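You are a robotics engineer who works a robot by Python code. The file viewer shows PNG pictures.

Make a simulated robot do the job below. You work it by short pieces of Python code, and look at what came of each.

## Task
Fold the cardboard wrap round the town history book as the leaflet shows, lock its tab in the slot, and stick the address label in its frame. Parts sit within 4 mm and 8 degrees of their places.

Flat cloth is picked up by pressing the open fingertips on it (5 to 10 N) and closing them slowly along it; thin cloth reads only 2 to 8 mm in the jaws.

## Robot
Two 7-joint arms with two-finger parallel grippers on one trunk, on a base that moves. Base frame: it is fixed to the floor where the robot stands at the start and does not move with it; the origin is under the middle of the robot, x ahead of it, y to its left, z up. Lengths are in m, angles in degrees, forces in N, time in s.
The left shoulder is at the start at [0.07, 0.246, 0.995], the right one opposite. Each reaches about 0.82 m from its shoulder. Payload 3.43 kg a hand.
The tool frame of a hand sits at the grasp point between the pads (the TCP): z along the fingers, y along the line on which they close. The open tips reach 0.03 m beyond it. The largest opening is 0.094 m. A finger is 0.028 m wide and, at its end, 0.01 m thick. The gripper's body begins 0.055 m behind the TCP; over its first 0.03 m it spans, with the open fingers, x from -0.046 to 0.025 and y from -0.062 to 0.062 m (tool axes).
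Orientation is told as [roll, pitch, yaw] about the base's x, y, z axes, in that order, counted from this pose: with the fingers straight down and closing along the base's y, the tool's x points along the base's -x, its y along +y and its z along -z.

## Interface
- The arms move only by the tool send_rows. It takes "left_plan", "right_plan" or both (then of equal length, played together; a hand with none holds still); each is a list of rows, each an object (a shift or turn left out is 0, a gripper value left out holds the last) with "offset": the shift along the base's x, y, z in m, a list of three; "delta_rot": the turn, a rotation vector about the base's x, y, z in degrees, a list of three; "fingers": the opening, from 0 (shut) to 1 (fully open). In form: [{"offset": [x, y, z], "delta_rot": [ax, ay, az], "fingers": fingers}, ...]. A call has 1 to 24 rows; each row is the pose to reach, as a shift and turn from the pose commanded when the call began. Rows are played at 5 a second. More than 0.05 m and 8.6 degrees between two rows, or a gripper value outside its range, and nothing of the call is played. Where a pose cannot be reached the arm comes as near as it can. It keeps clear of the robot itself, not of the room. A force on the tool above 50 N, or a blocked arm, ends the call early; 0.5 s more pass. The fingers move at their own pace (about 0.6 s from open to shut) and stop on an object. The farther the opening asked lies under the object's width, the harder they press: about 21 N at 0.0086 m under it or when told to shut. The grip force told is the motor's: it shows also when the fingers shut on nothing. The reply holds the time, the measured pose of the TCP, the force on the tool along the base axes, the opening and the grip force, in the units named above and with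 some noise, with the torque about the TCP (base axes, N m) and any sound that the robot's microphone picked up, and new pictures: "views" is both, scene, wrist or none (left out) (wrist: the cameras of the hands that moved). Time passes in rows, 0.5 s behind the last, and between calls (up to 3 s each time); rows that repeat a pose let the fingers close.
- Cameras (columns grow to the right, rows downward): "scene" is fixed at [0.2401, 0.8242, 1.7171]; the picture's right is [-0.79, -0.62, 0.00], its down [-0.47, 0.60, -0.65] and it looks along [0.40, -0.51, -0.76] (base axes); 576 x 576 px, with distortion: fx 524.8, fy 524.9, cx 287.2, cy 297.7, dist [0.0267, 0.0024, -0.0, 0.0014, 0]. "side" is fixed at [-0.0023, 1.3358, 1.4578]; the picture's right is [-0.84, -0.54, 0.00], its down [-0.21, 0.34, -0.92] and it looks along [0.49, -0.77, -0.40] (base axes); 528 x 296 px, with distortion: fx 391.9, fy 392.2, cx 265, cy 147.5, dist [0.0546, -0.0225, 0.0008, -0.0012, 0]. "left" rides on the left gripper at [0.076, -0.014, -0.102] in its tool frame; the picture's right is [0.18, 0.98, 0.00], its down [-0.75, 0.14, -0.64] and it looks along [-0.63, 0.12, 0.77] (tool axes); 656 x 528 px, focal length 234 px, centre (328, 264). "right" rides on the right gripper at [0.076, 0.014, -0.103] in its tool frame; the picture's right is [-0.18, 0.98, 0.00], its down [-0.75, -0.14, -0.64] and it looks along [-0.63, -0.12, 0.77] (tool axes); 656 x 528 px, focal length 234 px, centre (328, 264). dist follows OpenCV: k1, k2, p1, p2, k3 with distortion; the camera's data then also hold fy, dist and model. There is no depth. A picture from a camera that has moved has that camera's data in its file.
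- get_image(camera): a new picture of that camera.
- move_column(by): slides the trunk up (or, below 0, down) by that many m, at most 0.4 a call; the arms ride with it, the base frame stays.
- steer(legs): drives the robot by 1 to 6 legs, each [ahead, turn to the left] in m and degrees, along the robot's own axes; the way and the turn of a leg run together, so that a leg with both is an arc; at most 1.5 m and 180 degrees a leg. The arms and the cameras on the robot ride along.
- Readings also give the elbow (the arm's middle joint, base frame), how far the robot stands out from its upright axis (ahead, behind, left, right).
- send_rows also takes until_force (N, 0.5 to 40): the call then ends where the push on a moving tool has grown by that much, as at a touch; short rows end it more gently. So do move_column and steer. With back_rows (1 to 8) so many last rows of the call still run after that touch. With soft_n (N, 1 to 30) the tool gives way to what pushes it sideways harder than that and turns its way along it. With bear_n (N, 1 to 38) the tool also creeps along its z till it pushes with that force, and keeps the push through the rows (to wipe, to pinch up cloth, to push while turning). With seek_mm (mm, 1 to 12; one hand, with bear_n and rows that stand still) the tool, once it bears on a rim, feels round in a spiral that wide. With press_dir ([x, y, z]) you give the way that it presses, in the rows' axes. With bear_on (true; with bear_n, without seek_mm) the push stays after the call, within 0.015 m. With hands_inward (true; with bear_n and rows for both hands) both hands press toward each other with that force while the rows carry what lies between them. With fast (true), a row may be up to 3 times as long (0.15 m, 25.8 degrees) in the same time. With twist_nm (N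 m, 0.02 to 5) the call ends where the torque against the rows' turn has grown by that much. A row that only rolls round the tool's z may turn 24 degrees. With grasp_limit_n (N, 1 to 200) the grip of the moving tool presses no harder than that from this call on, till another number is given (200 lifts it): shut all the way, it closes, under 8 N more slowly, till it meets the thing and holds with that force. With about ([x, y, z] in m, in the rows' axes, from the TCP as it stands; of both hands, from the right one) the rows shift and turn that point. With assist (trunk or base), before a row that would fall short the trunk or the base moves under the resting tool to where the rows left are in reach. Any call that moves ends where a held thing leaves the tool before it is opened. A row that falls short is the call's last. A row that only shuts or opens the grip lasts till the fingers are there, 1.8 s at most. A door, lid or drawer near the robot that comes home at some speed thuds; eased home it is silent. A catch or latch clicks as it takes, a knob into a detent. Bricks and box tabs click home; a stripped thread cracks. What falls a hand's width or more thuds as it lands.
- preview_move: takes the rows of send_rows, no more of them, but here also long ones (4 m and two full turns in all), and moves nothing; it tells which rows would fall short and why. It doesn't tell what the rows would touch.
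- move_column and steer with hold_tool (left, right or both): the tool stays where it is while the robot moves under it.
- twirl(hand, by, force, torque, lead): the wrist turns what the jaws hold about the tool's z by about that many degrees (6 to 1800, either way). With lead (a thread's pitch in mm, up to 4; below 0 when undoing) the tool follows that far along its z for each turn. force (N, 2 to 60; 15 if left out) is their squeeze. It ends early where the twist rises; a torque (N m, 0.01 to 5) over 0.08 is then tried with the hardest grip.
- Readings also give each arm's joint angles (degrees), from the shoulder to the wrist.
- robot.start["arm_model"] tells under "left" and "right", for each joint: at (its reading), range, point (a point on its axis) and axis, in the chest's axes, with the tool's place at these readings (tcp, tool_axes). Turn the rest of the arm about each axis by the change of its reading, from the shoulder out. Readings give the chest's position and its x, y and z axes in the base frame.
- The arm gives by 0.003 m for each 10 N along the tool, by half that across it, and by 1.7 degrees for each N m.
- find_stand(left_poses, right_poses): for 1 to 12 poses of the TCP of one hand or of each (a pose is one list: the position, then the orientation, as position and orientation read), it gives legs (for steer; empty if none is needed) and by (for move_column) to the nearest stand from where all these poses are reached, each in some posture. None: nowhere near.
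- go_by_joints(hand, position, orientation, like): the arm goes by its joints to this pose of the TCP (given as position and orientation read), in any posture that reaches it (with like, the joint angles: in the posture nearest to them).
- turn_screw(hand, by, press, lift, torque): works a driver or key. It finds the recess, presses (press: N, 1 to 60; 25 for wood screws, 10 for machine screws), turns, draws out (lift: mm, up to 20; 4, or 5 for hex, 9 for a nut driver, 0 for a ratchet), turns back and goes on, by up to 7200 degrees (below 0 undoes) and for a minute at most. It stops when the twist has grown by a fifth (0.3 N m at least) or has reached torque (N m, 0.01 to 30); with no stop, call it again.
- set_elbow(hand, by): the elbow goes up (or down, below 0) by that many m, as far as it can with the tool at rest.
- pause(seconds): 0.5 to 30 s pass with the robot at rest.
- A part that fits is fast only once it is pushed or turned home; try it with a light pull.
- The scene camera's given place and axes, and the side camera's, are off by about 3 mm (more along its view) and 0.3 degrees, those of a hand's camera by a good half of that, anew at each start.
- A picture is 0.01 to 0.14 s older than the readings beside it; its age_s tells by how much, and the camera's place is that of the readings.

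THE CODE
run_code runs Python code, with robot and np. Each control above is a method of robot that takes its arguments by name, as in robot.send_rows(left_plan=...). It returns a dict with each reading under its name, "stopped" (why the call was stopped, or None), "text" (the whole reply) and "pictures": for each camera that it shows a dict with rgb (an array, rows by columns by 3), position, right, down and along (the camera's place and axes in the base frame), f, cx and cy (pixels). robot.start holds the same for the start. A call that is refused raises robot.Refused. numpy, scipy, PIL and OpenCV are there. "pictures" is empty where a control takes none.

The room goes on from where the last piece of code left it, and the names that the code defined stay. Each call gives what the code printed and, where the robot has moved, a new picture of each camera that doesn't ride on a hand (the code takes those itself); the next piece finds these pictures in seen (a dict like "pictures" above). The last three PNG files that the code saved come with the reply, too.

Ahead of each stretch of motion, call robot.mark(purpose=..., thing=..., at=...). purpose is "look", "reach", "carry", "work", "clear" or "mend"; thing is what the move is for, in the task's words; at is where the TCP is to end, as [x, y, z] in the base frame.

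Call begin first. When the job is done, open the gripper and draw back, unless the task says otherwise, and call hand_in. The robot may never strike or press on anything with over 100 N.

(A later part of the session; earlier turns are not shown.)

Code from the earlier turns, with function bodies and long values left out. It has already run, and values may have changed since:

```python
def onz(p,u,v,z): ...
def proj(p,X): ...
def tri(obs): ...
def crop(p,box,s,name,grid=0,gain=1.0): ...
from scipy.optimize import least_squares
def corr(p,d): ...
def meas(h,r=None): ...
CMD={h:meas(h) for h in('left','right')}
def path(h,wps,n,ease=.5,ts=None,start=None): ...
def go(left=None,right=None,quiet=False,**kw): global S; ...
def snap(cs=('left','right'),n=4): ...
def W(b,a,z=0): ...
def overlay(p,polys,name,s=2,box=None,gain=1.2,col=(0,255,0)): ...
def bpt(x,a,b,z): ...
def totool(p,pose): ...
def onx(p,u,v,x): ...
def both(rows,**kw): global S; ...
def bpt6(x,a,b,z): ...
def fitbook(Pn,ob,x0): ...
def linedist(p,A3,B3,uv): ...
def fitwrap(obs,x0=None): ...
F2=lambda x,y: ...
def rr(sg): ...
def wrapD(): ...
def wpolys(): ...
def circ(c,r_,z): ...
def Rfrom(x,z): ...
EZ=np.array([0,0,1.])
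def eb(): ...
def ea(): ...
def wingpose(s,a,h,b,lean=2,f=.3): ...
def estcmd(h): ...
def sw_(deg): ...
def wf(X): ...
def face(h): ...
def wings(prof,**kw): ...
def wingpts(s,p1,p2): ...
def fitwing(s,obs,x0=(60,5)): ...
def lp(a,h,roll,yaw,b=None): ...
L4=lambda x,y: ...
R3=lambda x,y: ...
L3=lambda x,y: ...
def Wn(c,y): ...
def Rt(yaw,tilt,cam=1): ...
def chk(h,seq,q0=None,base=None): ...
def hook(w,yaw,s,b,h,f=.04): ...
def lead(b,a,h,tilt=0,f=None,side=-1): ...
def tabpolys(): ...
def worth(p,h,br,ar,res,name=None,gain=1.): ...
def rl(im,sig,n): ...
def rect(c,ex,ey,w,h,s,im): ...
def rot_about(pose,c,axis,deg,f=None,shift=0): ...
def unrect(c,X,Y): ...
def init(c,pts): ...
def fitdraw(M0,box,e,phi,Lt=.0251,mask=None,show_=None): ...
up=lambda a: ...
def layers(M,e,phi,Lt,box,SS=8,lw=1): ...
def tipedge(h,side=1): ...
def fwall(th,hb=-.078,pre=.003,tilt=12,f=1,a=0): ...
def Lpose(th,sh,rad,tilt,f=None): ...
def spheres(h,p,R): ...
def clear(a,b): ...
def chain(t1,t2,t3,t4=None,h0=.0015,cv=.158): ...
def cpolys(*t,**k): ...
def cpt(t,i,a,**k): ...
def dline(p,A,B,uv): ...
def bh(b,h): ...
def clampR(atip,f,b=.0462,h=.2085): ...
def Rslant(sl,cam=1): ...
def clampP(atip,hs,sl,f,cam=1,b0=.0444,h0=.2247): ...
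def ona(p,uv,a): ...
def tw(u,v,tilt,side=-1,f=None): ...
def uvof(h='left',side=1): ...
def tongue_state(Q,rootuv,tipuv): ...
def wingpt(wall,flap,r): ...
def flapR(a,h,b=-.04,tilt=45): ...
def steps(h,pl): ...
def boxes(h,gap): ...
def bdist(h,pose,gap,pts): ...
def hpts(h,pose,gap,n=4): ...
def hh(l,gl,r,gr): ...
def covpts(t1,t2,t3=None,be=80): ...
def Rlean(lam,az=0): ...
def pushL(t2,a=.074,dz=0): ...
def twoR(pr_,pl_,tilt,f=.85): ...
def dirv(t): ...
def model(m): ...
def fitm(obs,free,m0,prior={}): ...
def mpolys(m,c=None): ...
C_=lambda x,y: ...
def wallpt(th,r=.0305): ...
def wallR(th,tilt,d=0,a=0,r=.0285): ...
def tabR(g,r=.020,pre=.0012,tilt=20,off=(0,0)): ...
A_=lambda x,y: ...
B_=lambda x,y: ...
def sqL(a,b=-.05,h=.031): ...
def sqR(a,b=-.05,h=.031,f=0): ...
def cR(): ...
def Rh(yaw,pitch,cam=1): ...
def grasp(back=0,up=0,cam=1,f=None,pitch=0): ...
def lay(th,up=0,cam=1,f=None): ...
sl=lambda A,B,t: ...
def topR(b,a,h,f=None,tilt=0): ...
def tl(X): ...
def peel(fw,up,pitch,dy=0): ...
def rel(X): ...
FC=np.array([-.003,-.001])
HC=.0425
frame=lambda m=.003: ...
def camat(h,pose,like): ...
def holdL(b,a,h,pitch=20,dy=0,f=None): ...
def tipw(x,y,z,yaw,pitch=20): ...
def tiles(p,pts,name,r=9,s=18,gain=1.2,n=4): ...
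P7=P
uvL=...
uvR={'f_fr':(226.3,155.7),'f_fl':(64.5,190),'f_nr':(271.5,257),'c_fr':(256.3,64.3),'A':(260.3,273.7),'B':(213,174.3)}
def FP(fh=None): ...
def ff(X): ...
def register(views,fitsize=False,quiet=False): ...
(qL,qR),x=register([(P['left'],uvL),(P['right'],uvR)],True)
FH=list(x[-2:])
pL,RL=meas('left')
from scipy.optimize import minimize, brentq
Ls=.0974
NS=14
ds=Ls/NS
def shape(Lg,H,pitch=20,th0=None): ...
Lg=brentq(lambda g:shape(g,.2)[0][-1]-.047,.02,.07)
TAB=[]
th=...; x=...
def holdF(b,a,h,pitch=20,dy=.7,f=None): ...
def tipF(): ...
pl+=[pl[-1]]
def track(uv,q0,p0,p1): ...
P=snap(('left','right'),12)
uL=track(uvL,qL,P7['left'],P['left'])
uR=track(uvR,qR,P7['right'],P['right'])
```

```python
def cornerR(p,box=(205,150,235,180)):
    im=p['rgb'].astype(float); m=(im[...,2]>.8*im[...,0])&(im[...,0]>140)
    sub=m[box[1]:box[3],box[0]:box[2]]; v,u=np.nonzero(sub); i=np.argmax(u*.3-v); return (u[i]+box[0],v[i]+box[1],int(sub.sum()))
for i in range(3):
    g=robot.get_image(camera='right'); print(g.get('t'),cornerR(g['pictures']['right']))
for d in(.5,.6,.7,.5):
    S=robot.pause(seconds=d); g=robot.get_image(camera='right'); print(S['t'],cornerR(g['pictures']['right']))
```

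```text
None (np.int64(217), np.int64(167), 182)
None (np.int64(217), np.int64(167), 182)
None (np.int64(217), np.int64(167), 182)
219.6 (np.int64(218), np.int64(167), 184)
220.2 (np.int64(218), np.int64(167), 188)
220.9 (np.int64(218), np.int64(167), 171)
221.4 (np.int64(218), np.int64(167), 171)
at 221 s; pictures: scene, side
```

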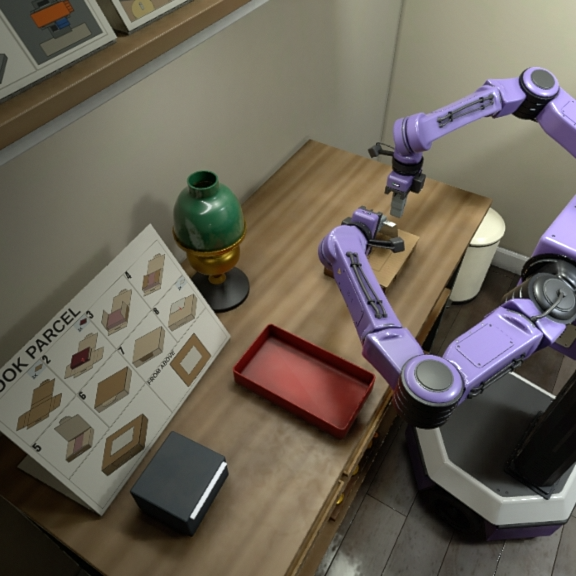

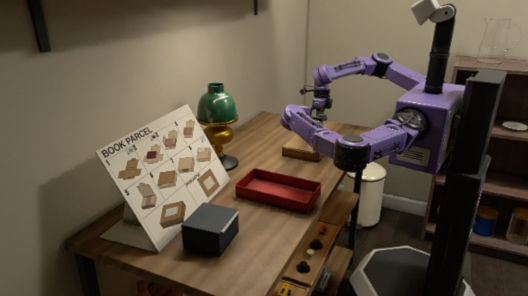

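```python
P=snap(('left','right'),12); P8=P
uL=dict(f_nr=(413.7,144.3),f_nl=(567.6,226.1),c_nr=(407.6,82.3),A=(412.7,150.7),B=(381,229.3))
uR={k:uvR[k] for k in('f_fr','f_fl','f_nr','c_fr')}; uR.update(A=(260.9,258.2),B=(217,165.2))
tiles(P['left'],list(uL.values()),'a.png',gain=1.3,n=3); tiles(P['right'],list(uR.values()),'b.png',gain=1.2,n=3)
crop(P['left'],(320,120,480,260),7,'c.png',grid=20,gain=1.3)
print(tipF())
```

```text
[ 0.0002 -0.0101  0.0869]
at 221 s; pictures: a.png, b.png, c.png
```

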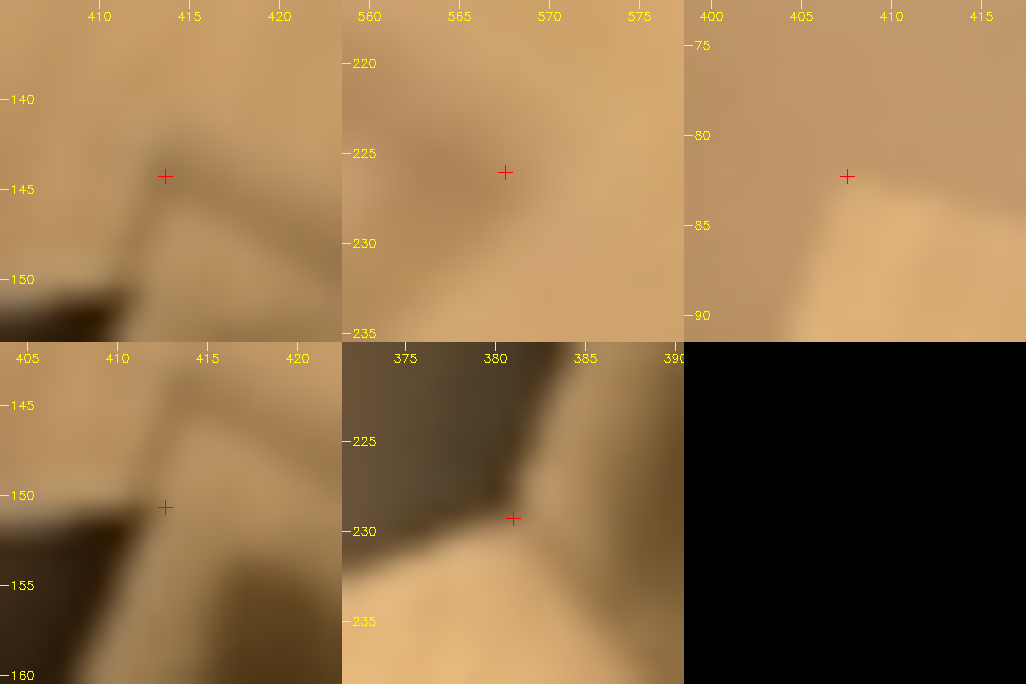

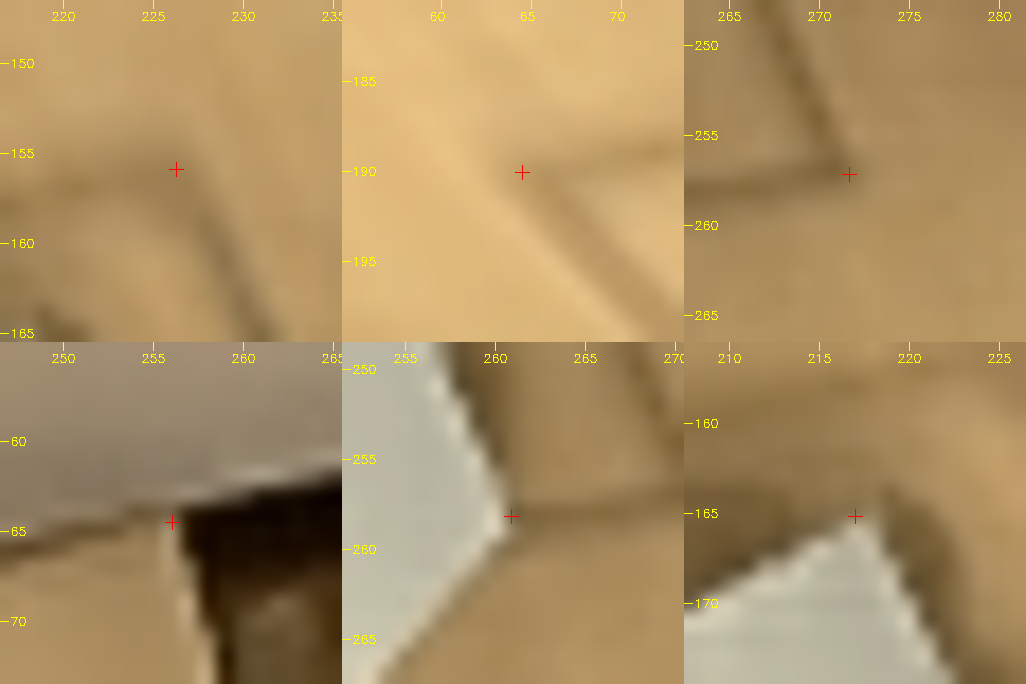

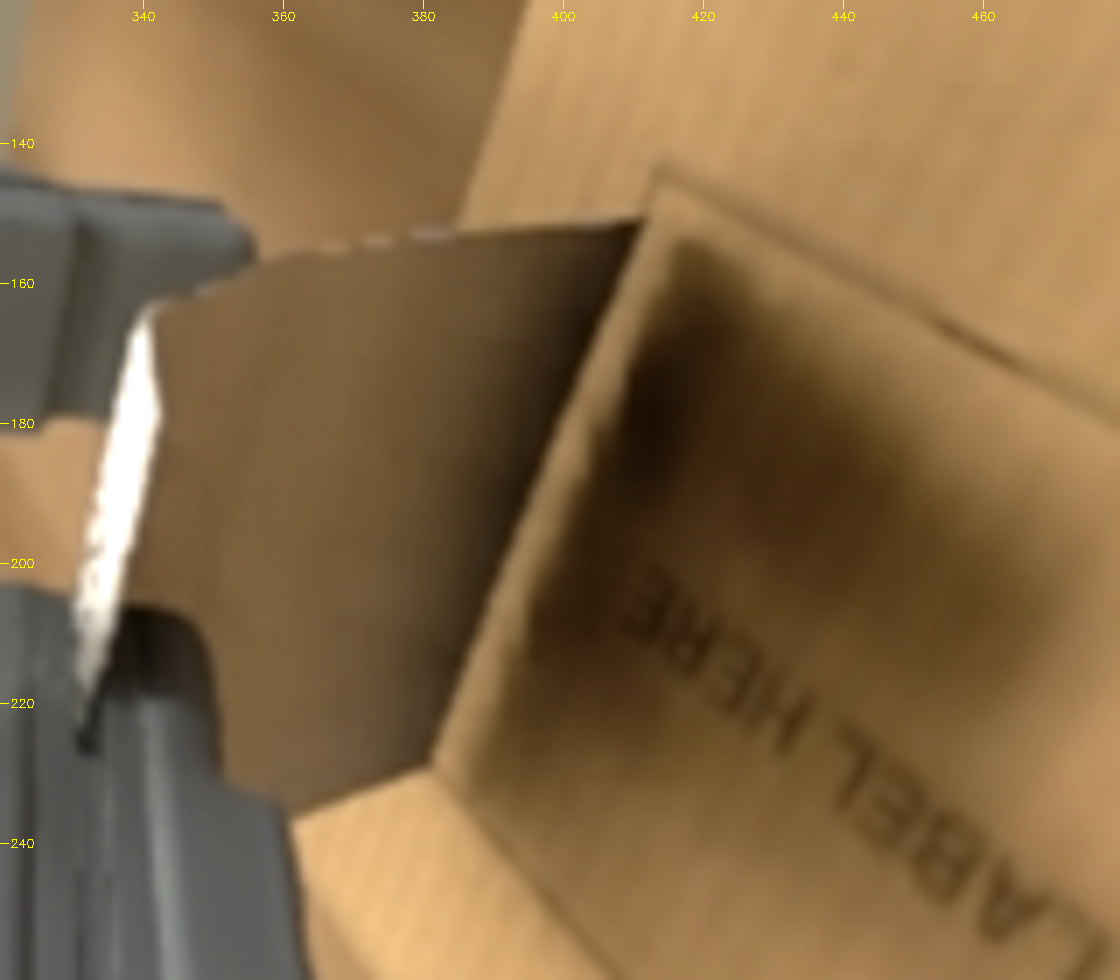

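```python
uL.update(A=(412.1,150.5),B=(381.2,229.2),f_fr=(380.8,228.8)); uR.update(A=(260.9,258.7),B=(217.3,165.1))
(qL,qR),x=register([(P['left'],uL),(P['right'],uR)])
for k in 'AB':
    X,e=tri([(qL,*uL[k]),(qR,*uR[k])]); print(k,ff(X),e)
print('cam shift L',wf(qL['position'])-wf(P['left']['position']),'R',wf(qR['position'])-wf(P['right']['position']))
pL,RL=meas('left'); print(ff(CMD['left'][0]+CMD['left'][1]@[0,0,.03]),tipF())
```

```text
rms 0.49 x [ 0.0009  0.0001  0.002   0.0045  0.0033  0.0081  0.0011  0.0009  0.0003
 -0.002  -0.0058 -0.0001  0.0413  0.0613]
A [-0.0379 -0.0545  0.005 ] [0.0003, 0.0003]
B [ 0.0378 -0.0553  0.0045] [0.0004, 0.0004]
cam shift L [ 0.0011 -0.001  -0.0016] R [-0.001  -0.0009  0.0004]
[-0.0004 -0.008   0.0855] [ 0.0002 -0.0101  0.0869]
at 221 s; pictures: none, as the robot has not moved
```

```python
pl=[holdF(-.0004,a,h,dy=1.0) for a,h in((-.0095,.0853),(-.0110,.0848),(-.0113,.0835),(-.0113,.082),(-.0112,.0805),(-.0105,.0790))]
robot.mark(purpose='carry',thing='address label',at=[float(v) for v in pl[-1][0]])
r=go(pl); print(tipF())
P=snap(('left','right'),12); P9=P
def Rpt(X): return tuple(proj(qR,W(*(np.array(X)+[FC[0],FC[1],HC])))[0])
tiles(P['right'],[uR['f_fr'],uR['f_nr'],Rpt((.038,-.058,0)),Rpt((-.038,-.058,0))],'b.png',gain=1.2,n=4)
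crop(P['left'],(320,120,480,260),7,'c.png',grid=20,gain=1.3)
crop(P['right'],(40,120,320,310),4,'a.png',grid=20,gain=1.1)
```

```text
t 223.1 stopped: None base [0.1752, -0.1655, -2.5] chest z 0.9962
left [0.6319, 0.0031, 0.9346] [-70.0, -0.2, 7.3] F [0.3, -0.3, 0.8] M [-0.01, 0.01, -0.02] gap 0.0 21.0 q [111.1, 83.7, 68.8, 120.0, -9.9, -55.0, 32.0]
  > left joints allow a turn about the tool's z of: [200.0, -140.0]
[-0.0009 -0.0121  0.0818]
at 223 s; pictures: scene, side, b.png, c.png, a.png
```

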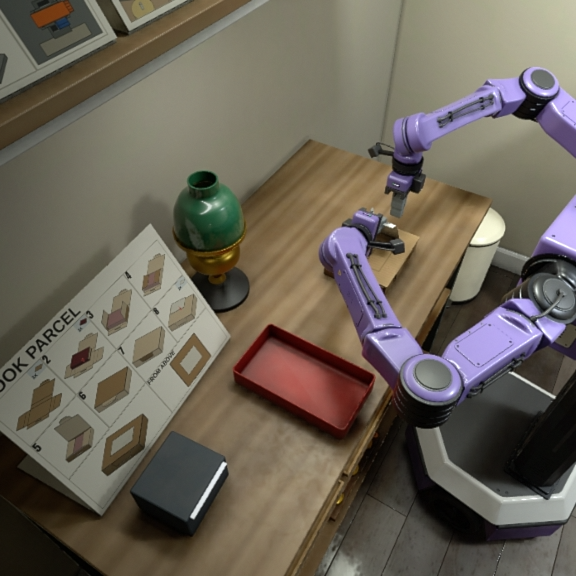

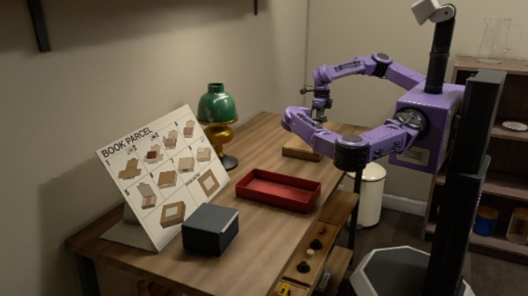

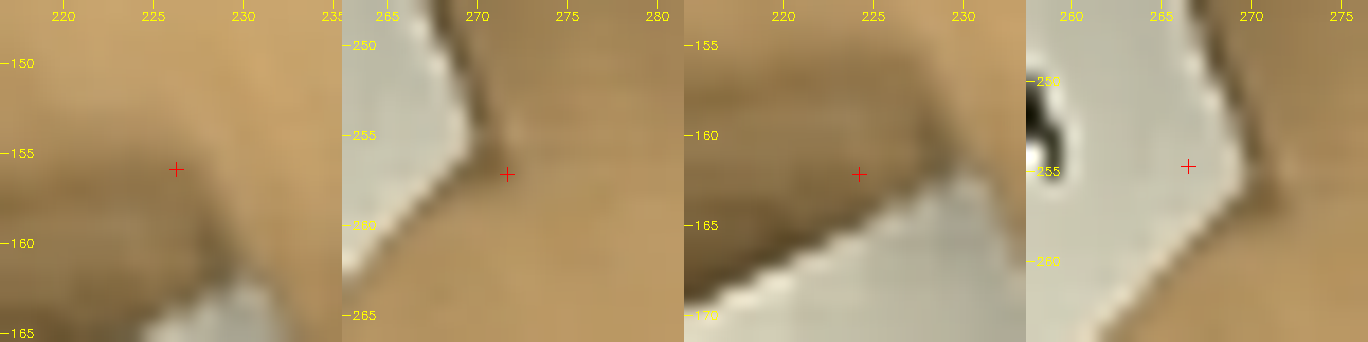

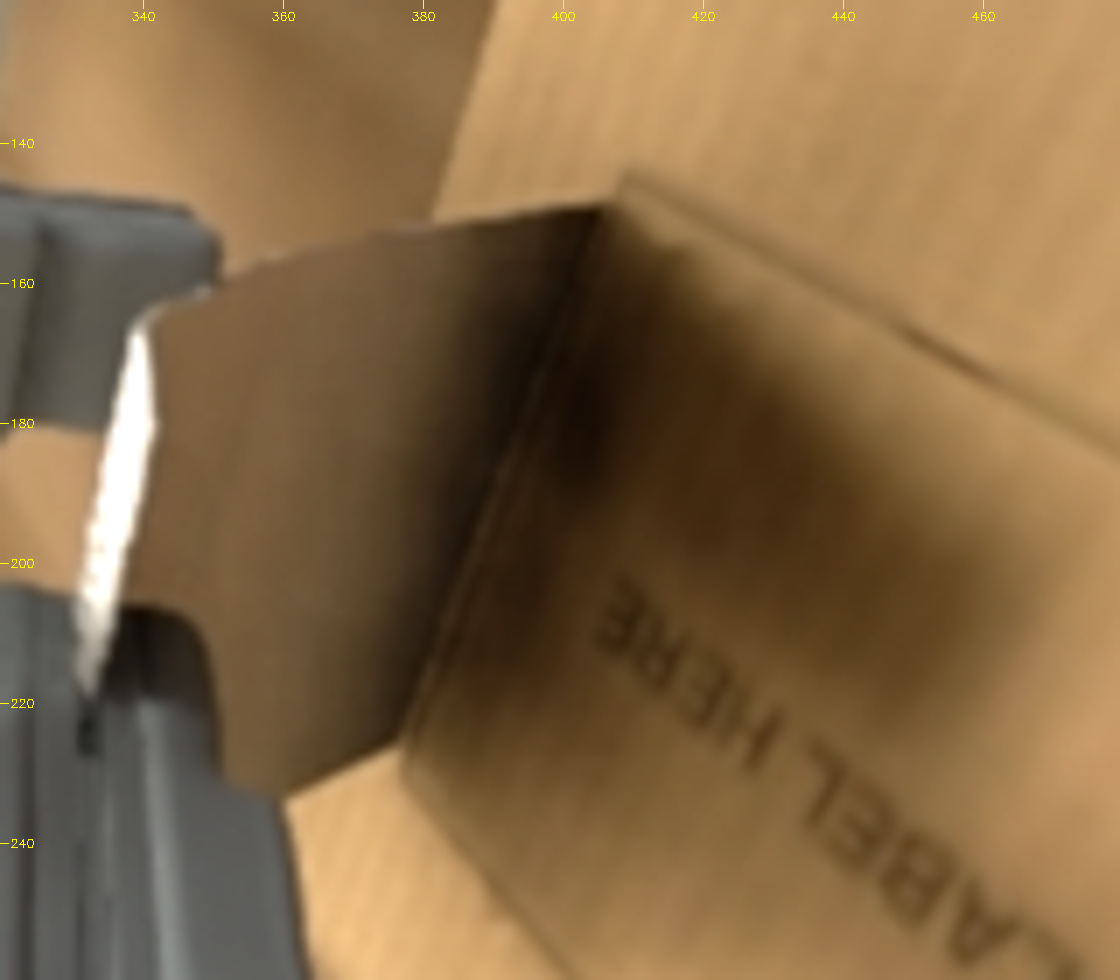

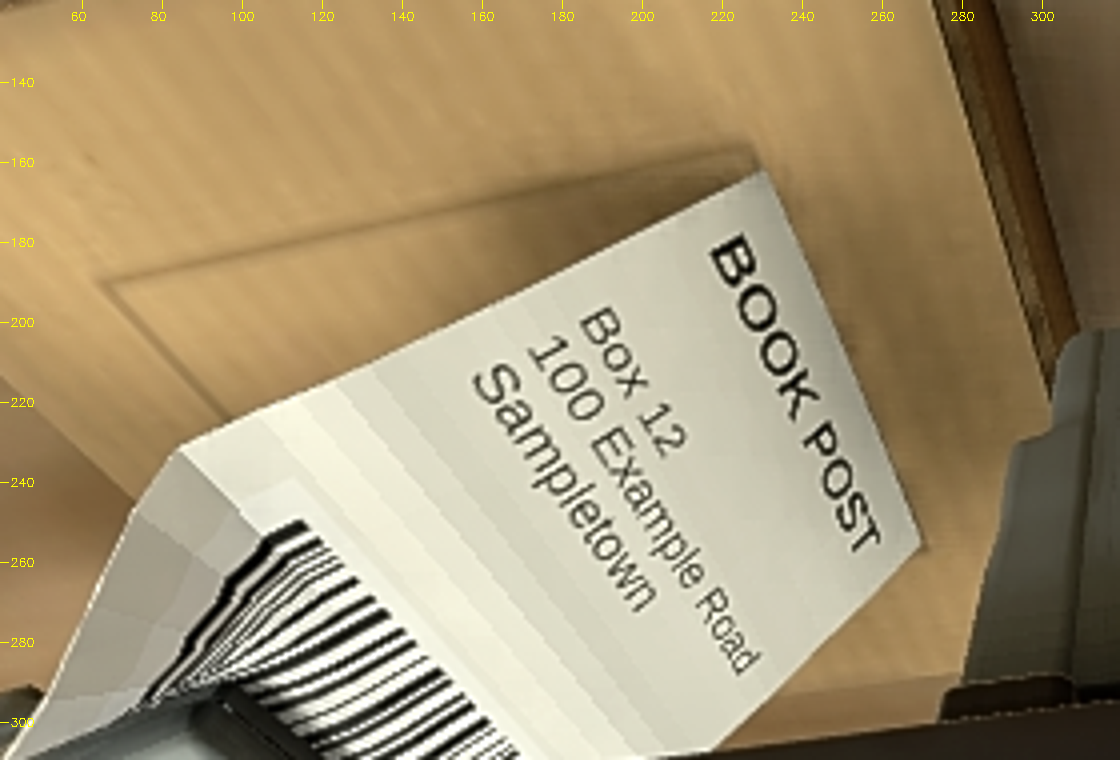

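```python
uL9={**track({k:v for k,v in uL.items()},None,P8['left'],P9['left']),'A':(406.8,148.5),'B':(376.3,226)}
uR9={**uR,'A':(270,256),'B':(231,161.6)}
tiles(P9['left'],list(uL9.values()),'a.png',gain=1.6,n=3)
(qL,qR),x=register([(P9['left'],uL9),(P9['right'],uR9)])
for k in 'AB':
    X,e=tri([(qL,*uL9[k]),(qR,*uR9[k])]); print(k,ff(X),e,'on plane',ff(onz(qR,*uR9[k],.8+HC)))
```

```text
rms 0.48 x [ 0.0009  0.0001  0.0019  0.0044  0.0034  0.008   0.0012  0.0009  0.0002
 -0.002  -0.0058 -0.0001  0.0413  0.0613]
A [-0.0385 -0.0607  0.0009] [0.0006, 0.0006] on plane [-0.0398 -0.0605  0.    ]
B [ 0.0373 -0.0628  0.0003] [0.0004, 0.0004] on plane [ 0.0375 -0.0624  0.    ]
at 223 s; pictures: a.png
```

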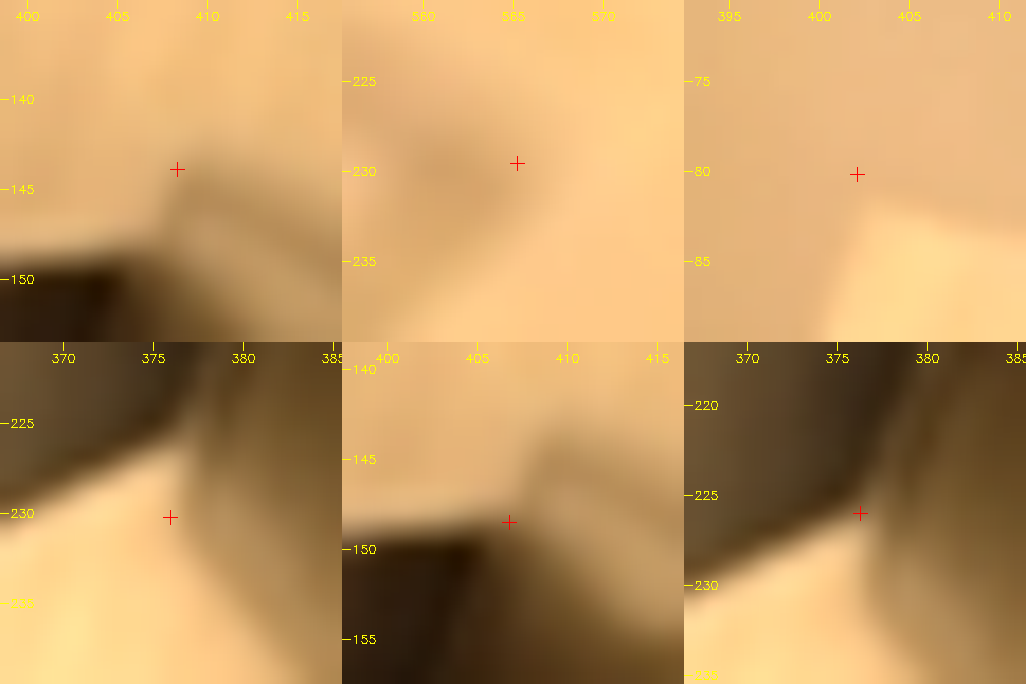

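```python
pl=[holdF(b,a,h,dy=1.2) for b,a,h in((-.0002,-.009,.0792),(.0,-.0075,.0793),(.0002,-.0062,.0793))]
robot.mark(purpose='carry',thing='address label',at=[float(v) for v in pl[-1][0]])
r=go(pl); print(tipF())
P=snap(('left','right'),12); P10=P
tiles(P['right'],[uR['f_fr'],uR['f_nr'],Rpt((.038,-.058,0)),Rpt((-.038,-.058,0))],'b.png',gain=1.2,n=4)
crop(P['left'],(320,120,480,260),7,'c.png',grid=20,gain=1.3)
crop(P['right'],(40,120,320,310),4,'a.png',grid=20,gain=1.1)
```

```text
t 224.2 stopped: None base [0.1752, -0.1655, -2.5] chest z 0.9962
left [0.6326, 0.0076, 0.9345] [-70.0, -0.2, 7.8] F [-0.1, 0.4, 0.3] M [0.0, 0.01, -0.01] gap 0.0 20.6 q [111.3, 84.4, 68.7, 120.1, -10.1, -55.3, 32.3]
  > left joints allow a turn about the tool's z of: [200.0, -140.0]
[ 0.0005 -0.0077  0.0817]
at 224 s; pictures: scene, side, b.png, c.png, a.png
```

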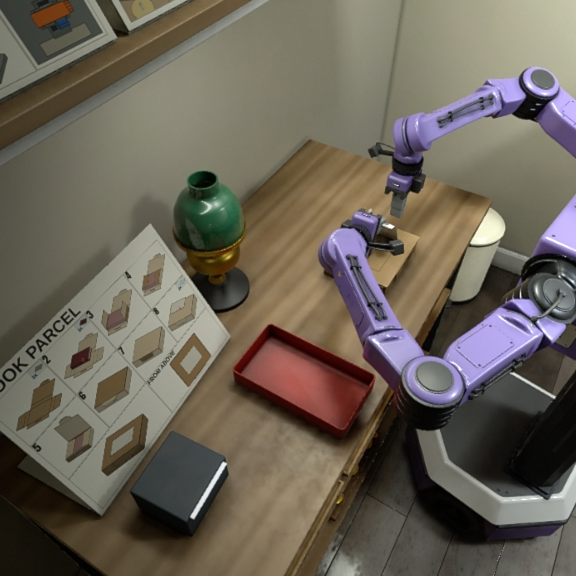

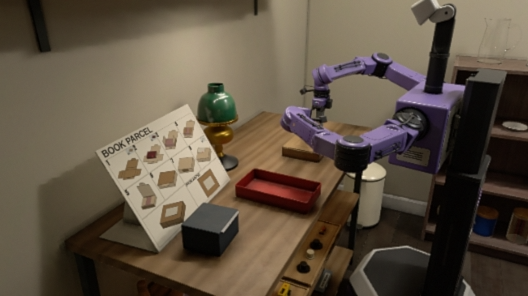

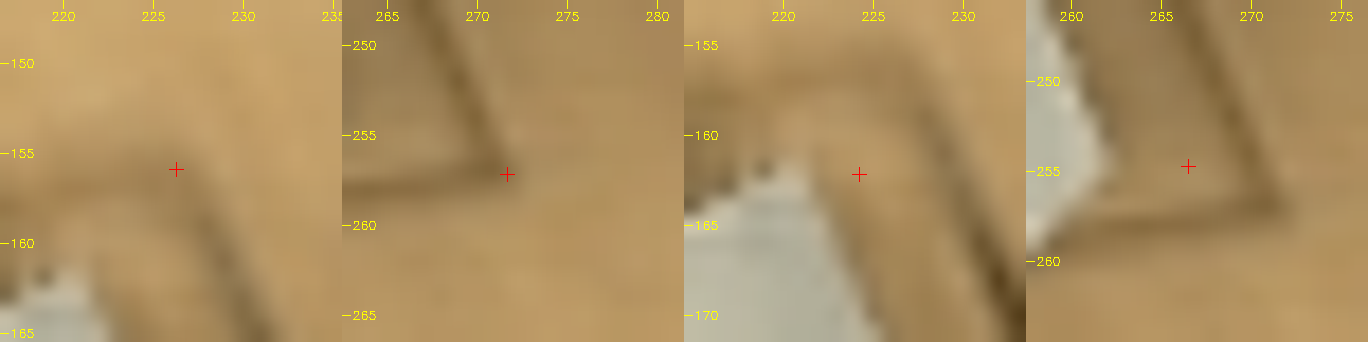

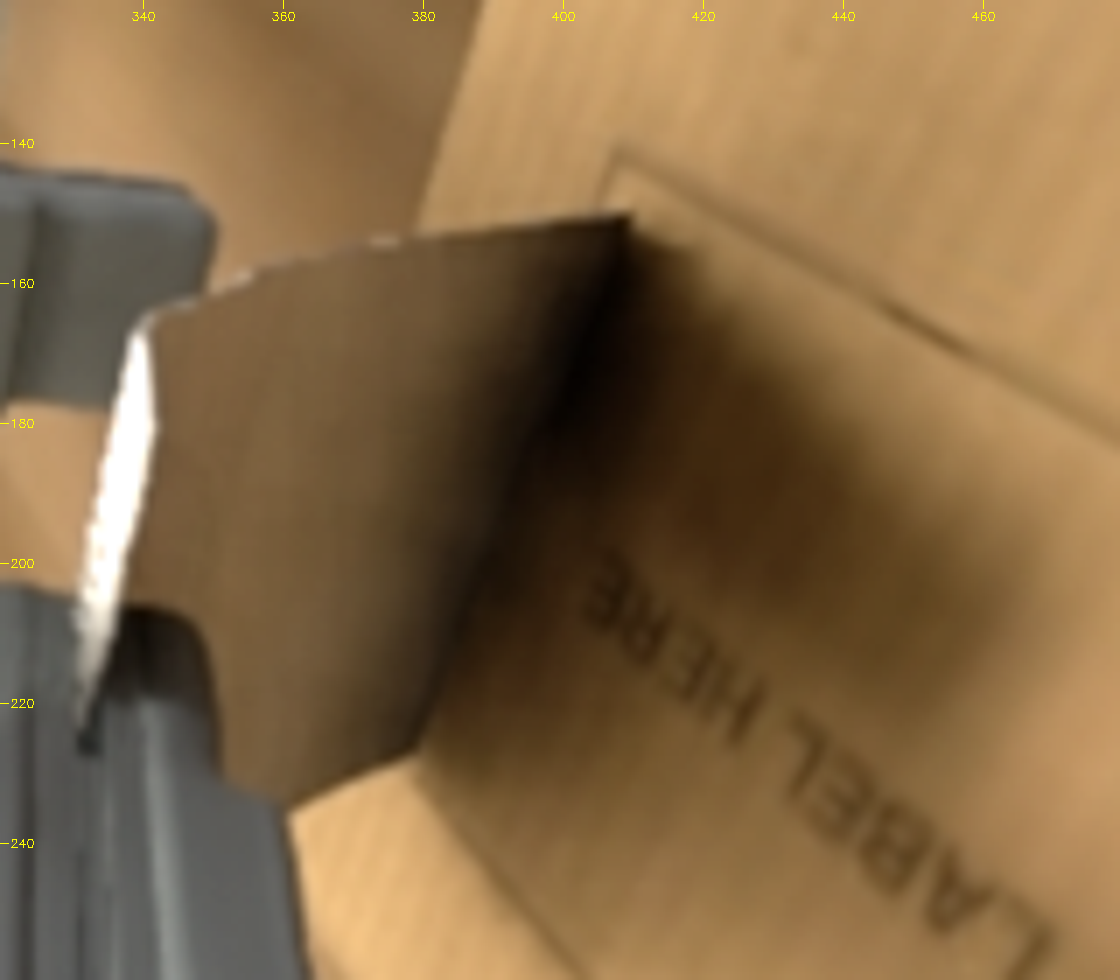

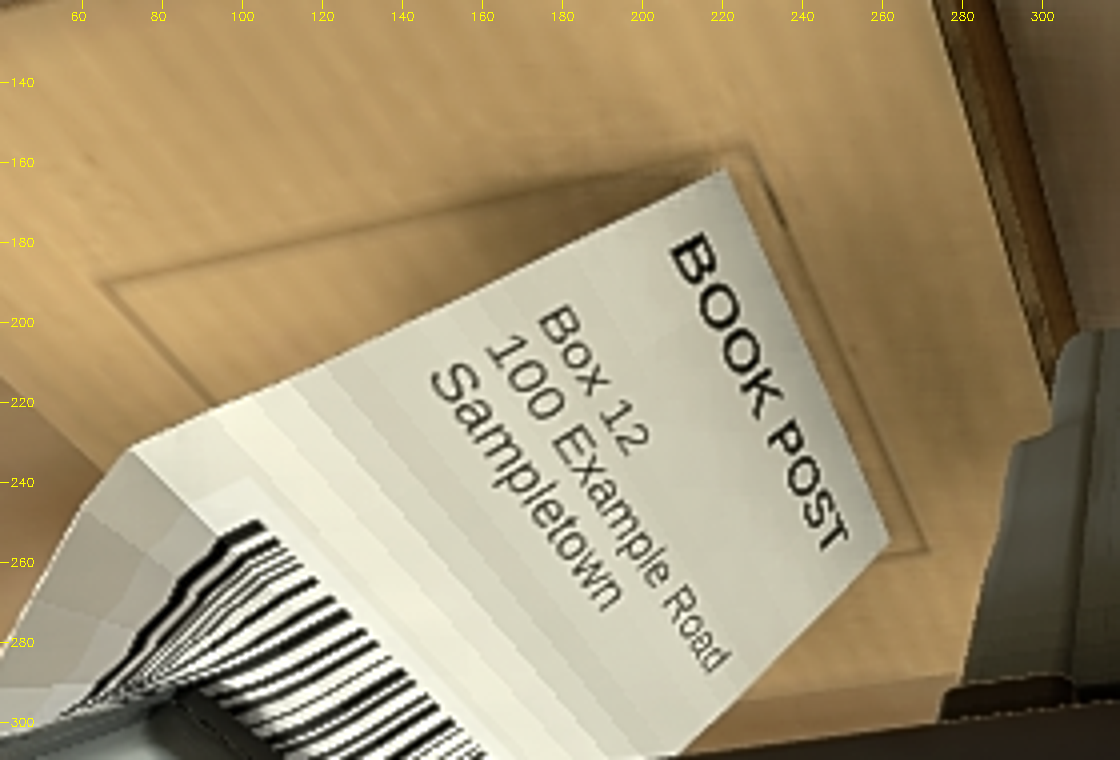

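```python
def chord(H): return np.interp(H,[.01,.025,.045,.06,.07,.08],[.0964,.096,.0962,.0955,.0945,.0928])
OFF=np.array([-.0013,.0025,-.0007]); EA=-.058
def arc(H,da=0,b=.0012,dy=1.2):
    return holdF(b+OFF[0],EA+np.sqrt(chord(H)**2-H*H)+OFF[1]+da,H+OFF[2],dy=dy)
pl=[arc(H) for H in(.0785,.0765,.074,.0715,.069,.0665,.0645,.064)]
print([ff(x[0]+x[1]@[0,0,.03]).tolist() for x in pl])
robot.mark(purpose='carry',thing='address label',at=[float(v) for v in pl[-1][0]])
r=go(pl); print(tipF())
P=snap(('left','right'),12); P11=P
tiles(P['right'],[uR['f_fr'],uR['f_nr'],Rpt((.038,-.058,0)),Rpt((-.038,-.058,0))],'b.png',gain=1.2,n=4)
crop(P['left'],(300,110,480,260),6,'c.png',grid=20,gain=1.3)
crop(P['right'],(40,120,320,310),4,'a.png',grid=20,gain=1.1)
```

```text
[[-0.0001, -0.0055, 0.0778], [-0.0001, -0.0019, 0.0758], [-0.0001, 0.0022, 0.0733], [-0.0001, 0.0059, 0.0708], [-0.0001, 0.0092, 0.0683], [-0.0001, 0.0121, 0.0658], [-0.0001, 0.0143, 0.0638], [-0.0001, 0.0148, 0.0633]]
t 226.2 stopped: None base [0.1752, -0.1655, -2.5] chest z 0.9962
left [0.63, 0.0279, 0.9191] [-70.0, -0.1, 7.8] F [0.4, -0.6, 0.6] M [-0.02, -0.03, 0.0] gap 0.0 20.9 q [110.3, 87.2, 67.4, 119.3, -8.9, -58.3, 29.6]
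  > left joints allow a turn about the tool's z of: [200.0, -140.0]
[0.0002 0.0128 0.0663]
at 226 s; pictures: scene, side, b.png, c.png, a.png
```

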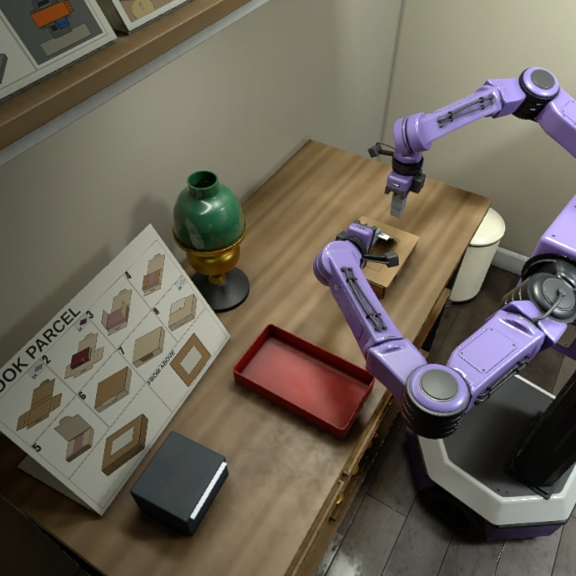

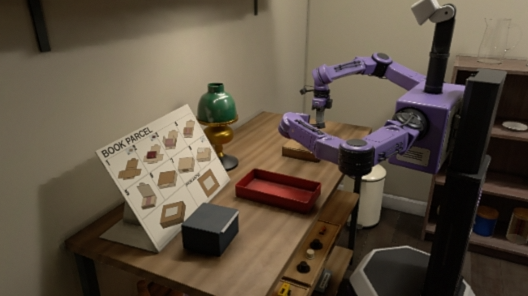

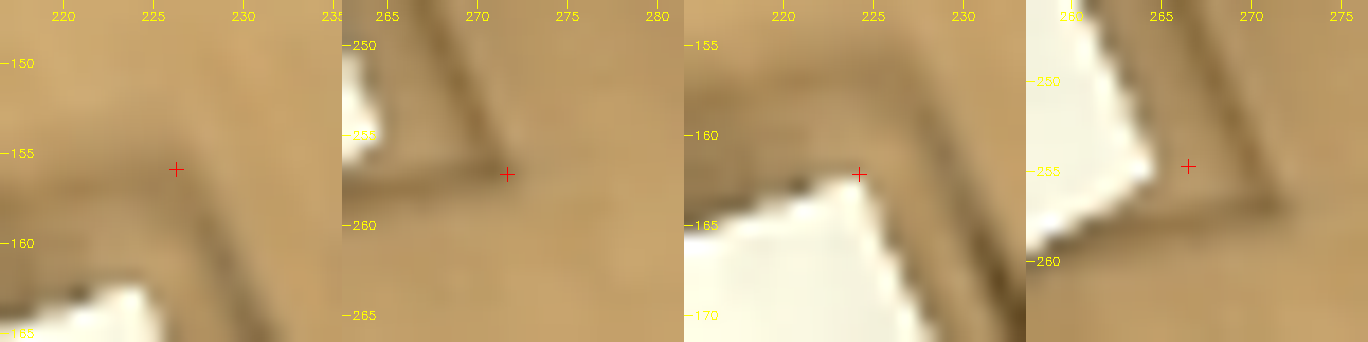

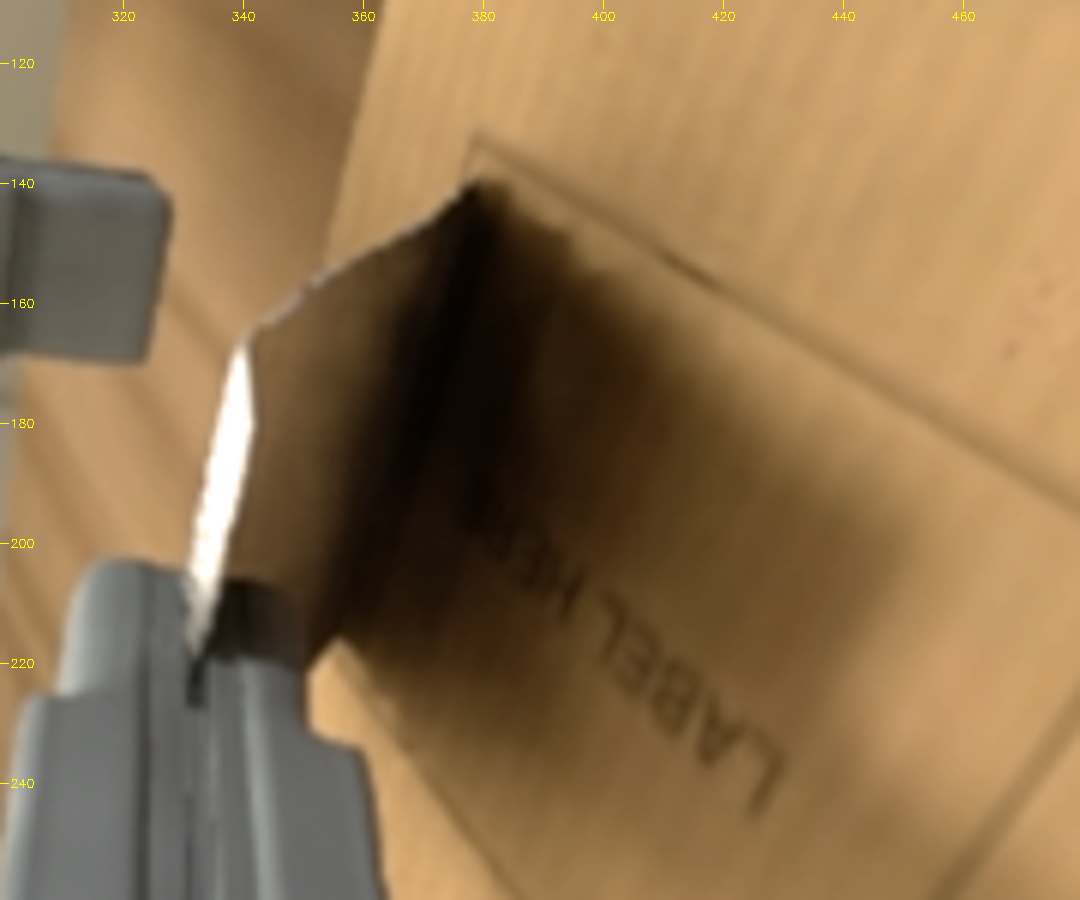

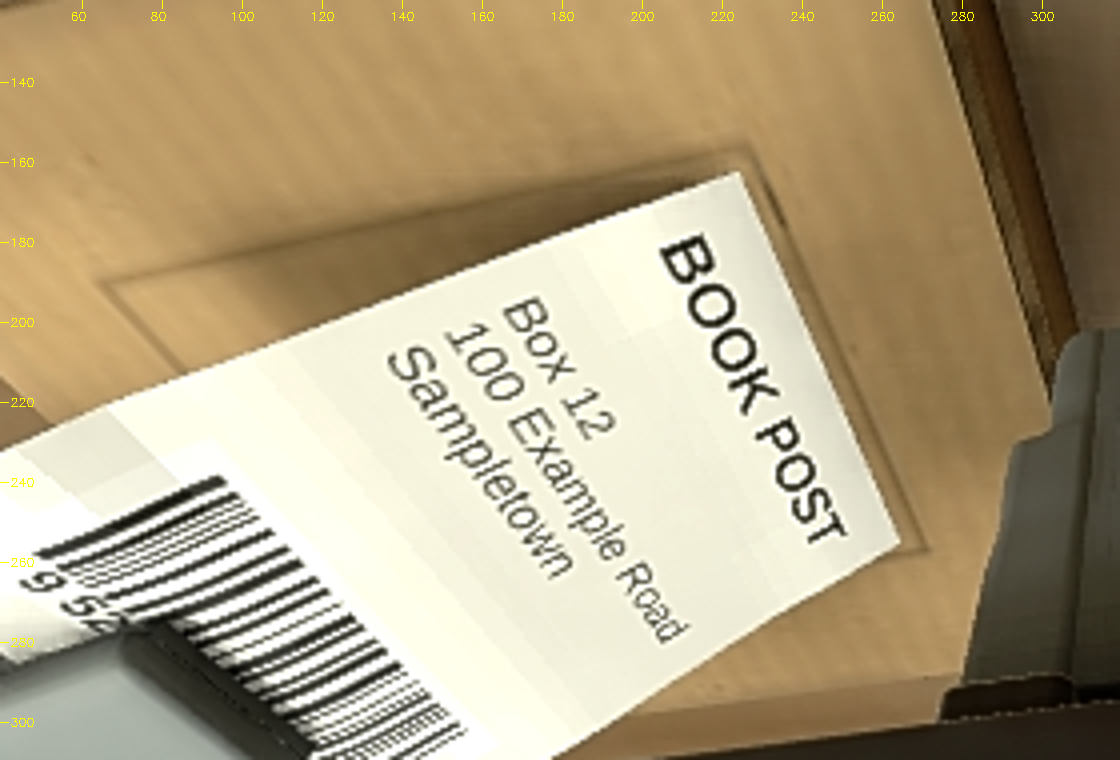

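```python
print([ff(onz(qR,*u,.8+HC+.0005)).tolist() for u in((264.8,255),(224.4,162))])
pp=np.array([W(b,a,h) for b in np.linspace(-.084,.078,28) for a in np.linspace(-.099,.099,67) for h in(.0,.02,.0425)])
for H in(.035,.02,.016,.014): x=arc(H); print(H,round(bdist('left',x,0,pp),4),round(bdist('left',x,.008,pp),4),hpts('left',x,0)[:,2].min().round(3))
chk('left',[('end',)+arc(.015)[:2]])
pl=[arc(H,dy=1.2) for H in(.062,.058,.053,.048,.043,.038,.035,.034)]
robot.mark(purpose='carry',thing='address label',at=[float(v) for v in pl[-1][0]])
r=go(pl); print(tipF())
P=snap(('left','right'),12); P12=P
tiles(P['right'],[uR['f_fr'],uR['f_nr'],Rpt((.038,-.058,0)),Rpt((-.038,-.058,0))],'b.png',gain=1.0,n=4)
crop(P['left'],(270,100,480,280),5,'c.png',grid=20,gain=1.3)
crop(P['right'],(20,120,320,310),4,'a.png',grid=20,gain=1.0)
```

```text
[[-0.0377, -0.0568, 0.0005], [0.0382, -0.0584, 0.0005]]
0.035 0.0249 0.0212 0.846
0.02 0.0099 0.0061 0.831
0.016 0.0059 0.0024 0.827
0.014 0.0039 0.0006 0.825
left end err 0.0000 q [106.  89.  63. 116.  -6. -61.  20.] elbow [0.3  0.37 0.99] wrist [0.6  0.23 0.93]
t 228.2 stopped: None base [0.1752, -0.1655, -2.5] chest z 0.9962
left [0.6279, 0.0485, 0.8884] [-70.0, -0.2, 7.8] F [0.0, 0.5, -0.3] M [0.02, 0.02, -0.03] gap 0.0 21.3 q [108.0, 89.0, 64.8, 117.5, -7.3, -60.1, 23.8]
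  > left joints allow a turn about the tool's z of: [190.0, -140.0]
[0.0005 0.0335 0.0356]
at 228 s; pictures: scene, side, b.png, c.png, a.png
```

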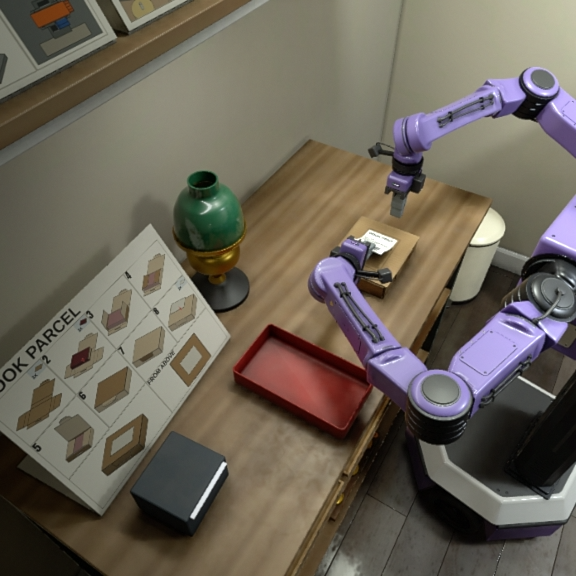

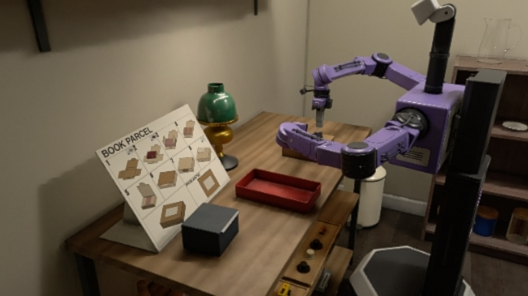

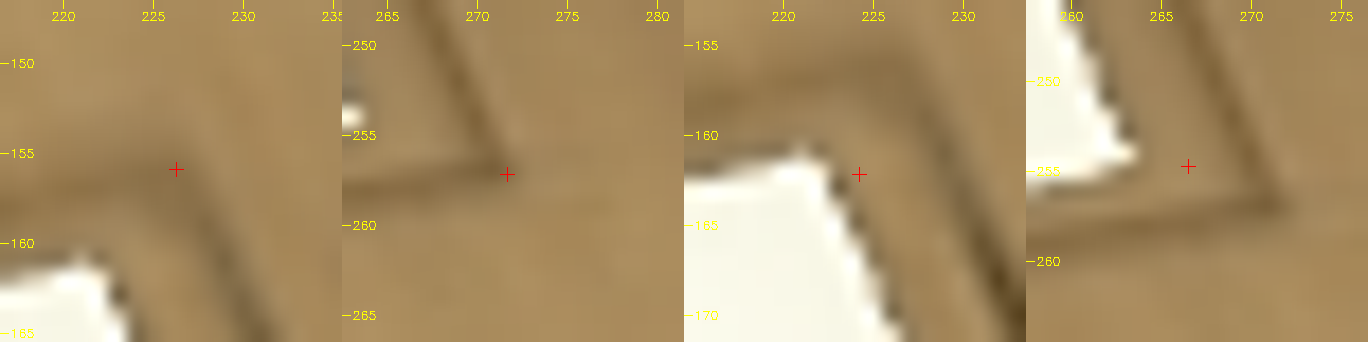

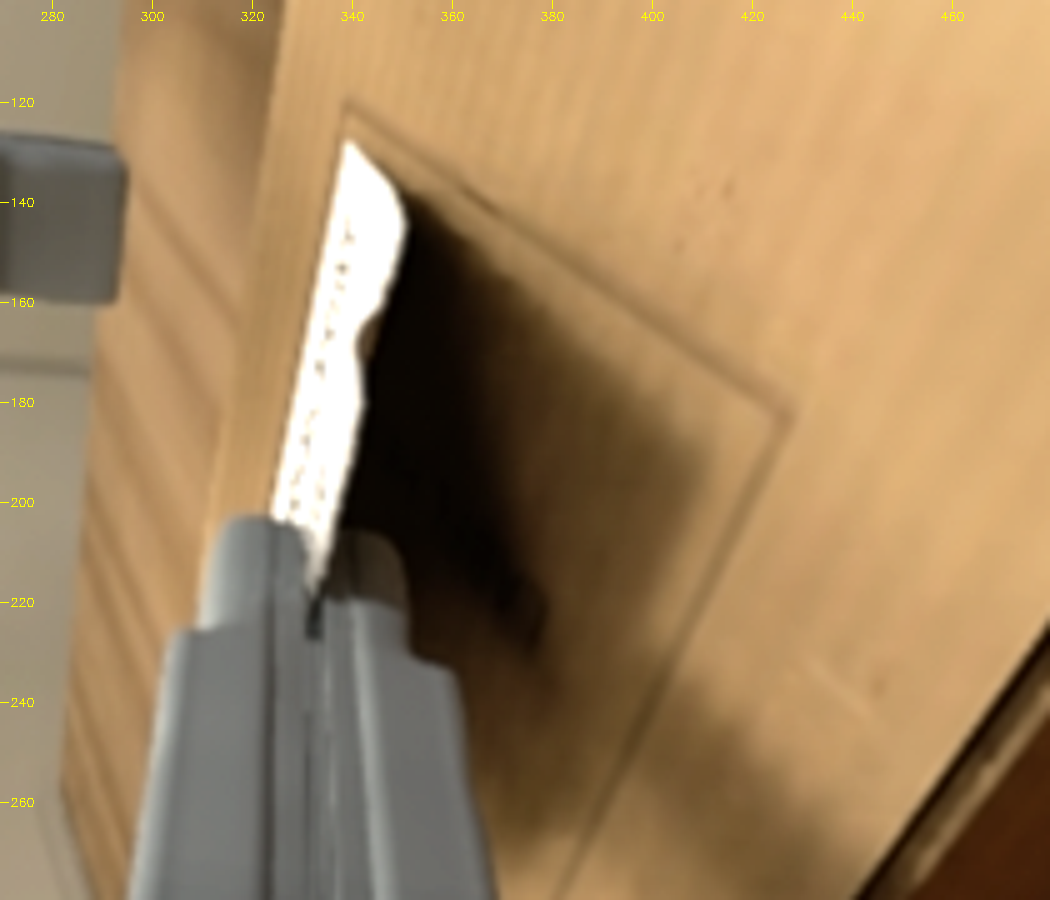

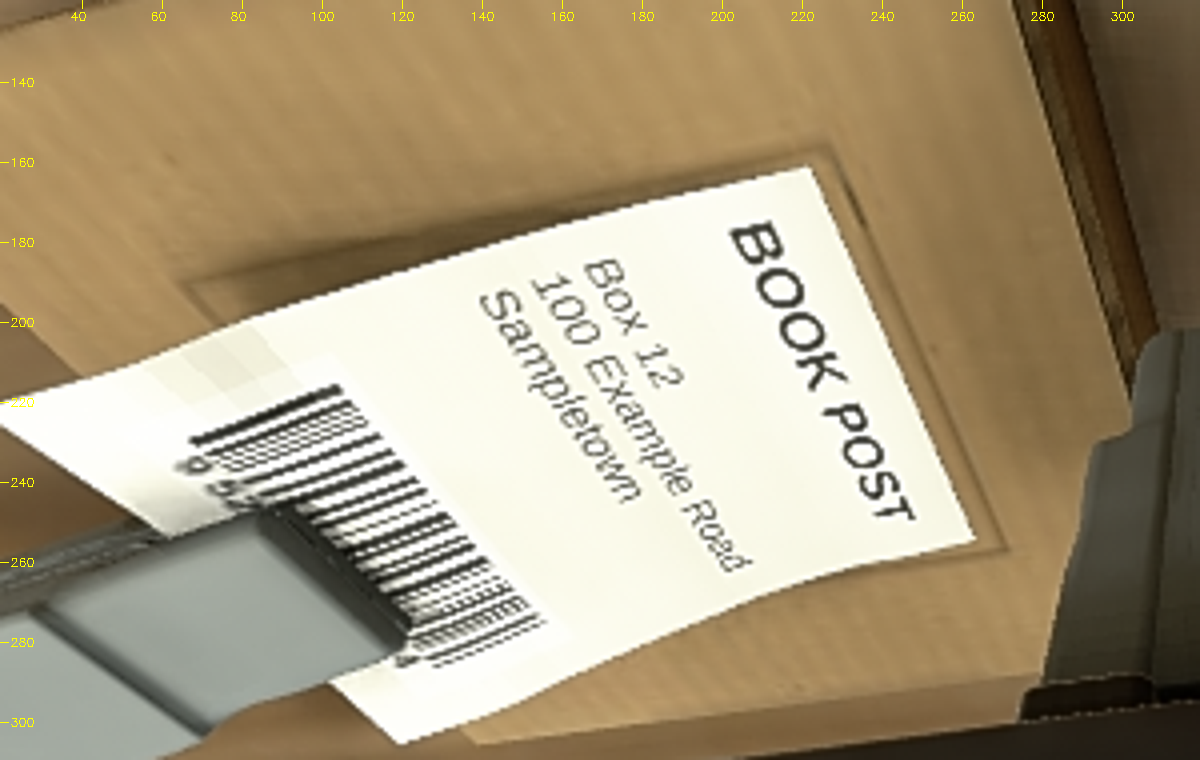

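```python
pl=[arc(H,da=d,b=b,dy=1.2) for H,d,b in((.031,-.0008,.0009),(.027,-.0014,.0006),(.023,-.0017,.0005),(.019,-.0017,.0005),(.0165,-.0017,.0005),(.016,-.0017,.0005))]
robot.mark(purpose='carry',thing='address label',at=[float(v) for v in pl[-1][0]])
r=go(pl); print(tipF())
P=snap(('left','right','scene'),12); P13=P
tiles(P['right'],[uR['f_fr'],uR['f_nr'],Rpt((.038,-.058,0)),Rpt((-.038,-.058,0))],'b.png',gain=1.0,n=4)
crop(P['left'],(270,100,480,280),5,'c.png',grid=20,gain=1.3)
overlay(P['right'],[],'a.png',4,(20,120,320,310),1.0)
overlay(qR|{'rgb':P['right']['rgb']},[frame(0)+EZ*.0005],'a.png',4,(20,120,320,310),1.0,(255,0,0))
```

```text
t 229.8 stopped: None base [0.1752, -0.1655, -2.5] chest z 0.9962
left [0.6261, 0.0515, 0.8726] [-70.0, -0.2, 7.8] F [0.3, 0.1, 0.5] M [0.01, 0.0, 0.03] gap 0.0 21.0 q [106.7, 89.2, 63.2, 116.9, -6.8, -59.7, 20.2]
  > left joints allow a turn about the tool's z of: [190.0, -150.0]
[-0.001   0.0367  0.0198]
at 230 s; pictures: scene, side, b.png, c.png, a.png
```

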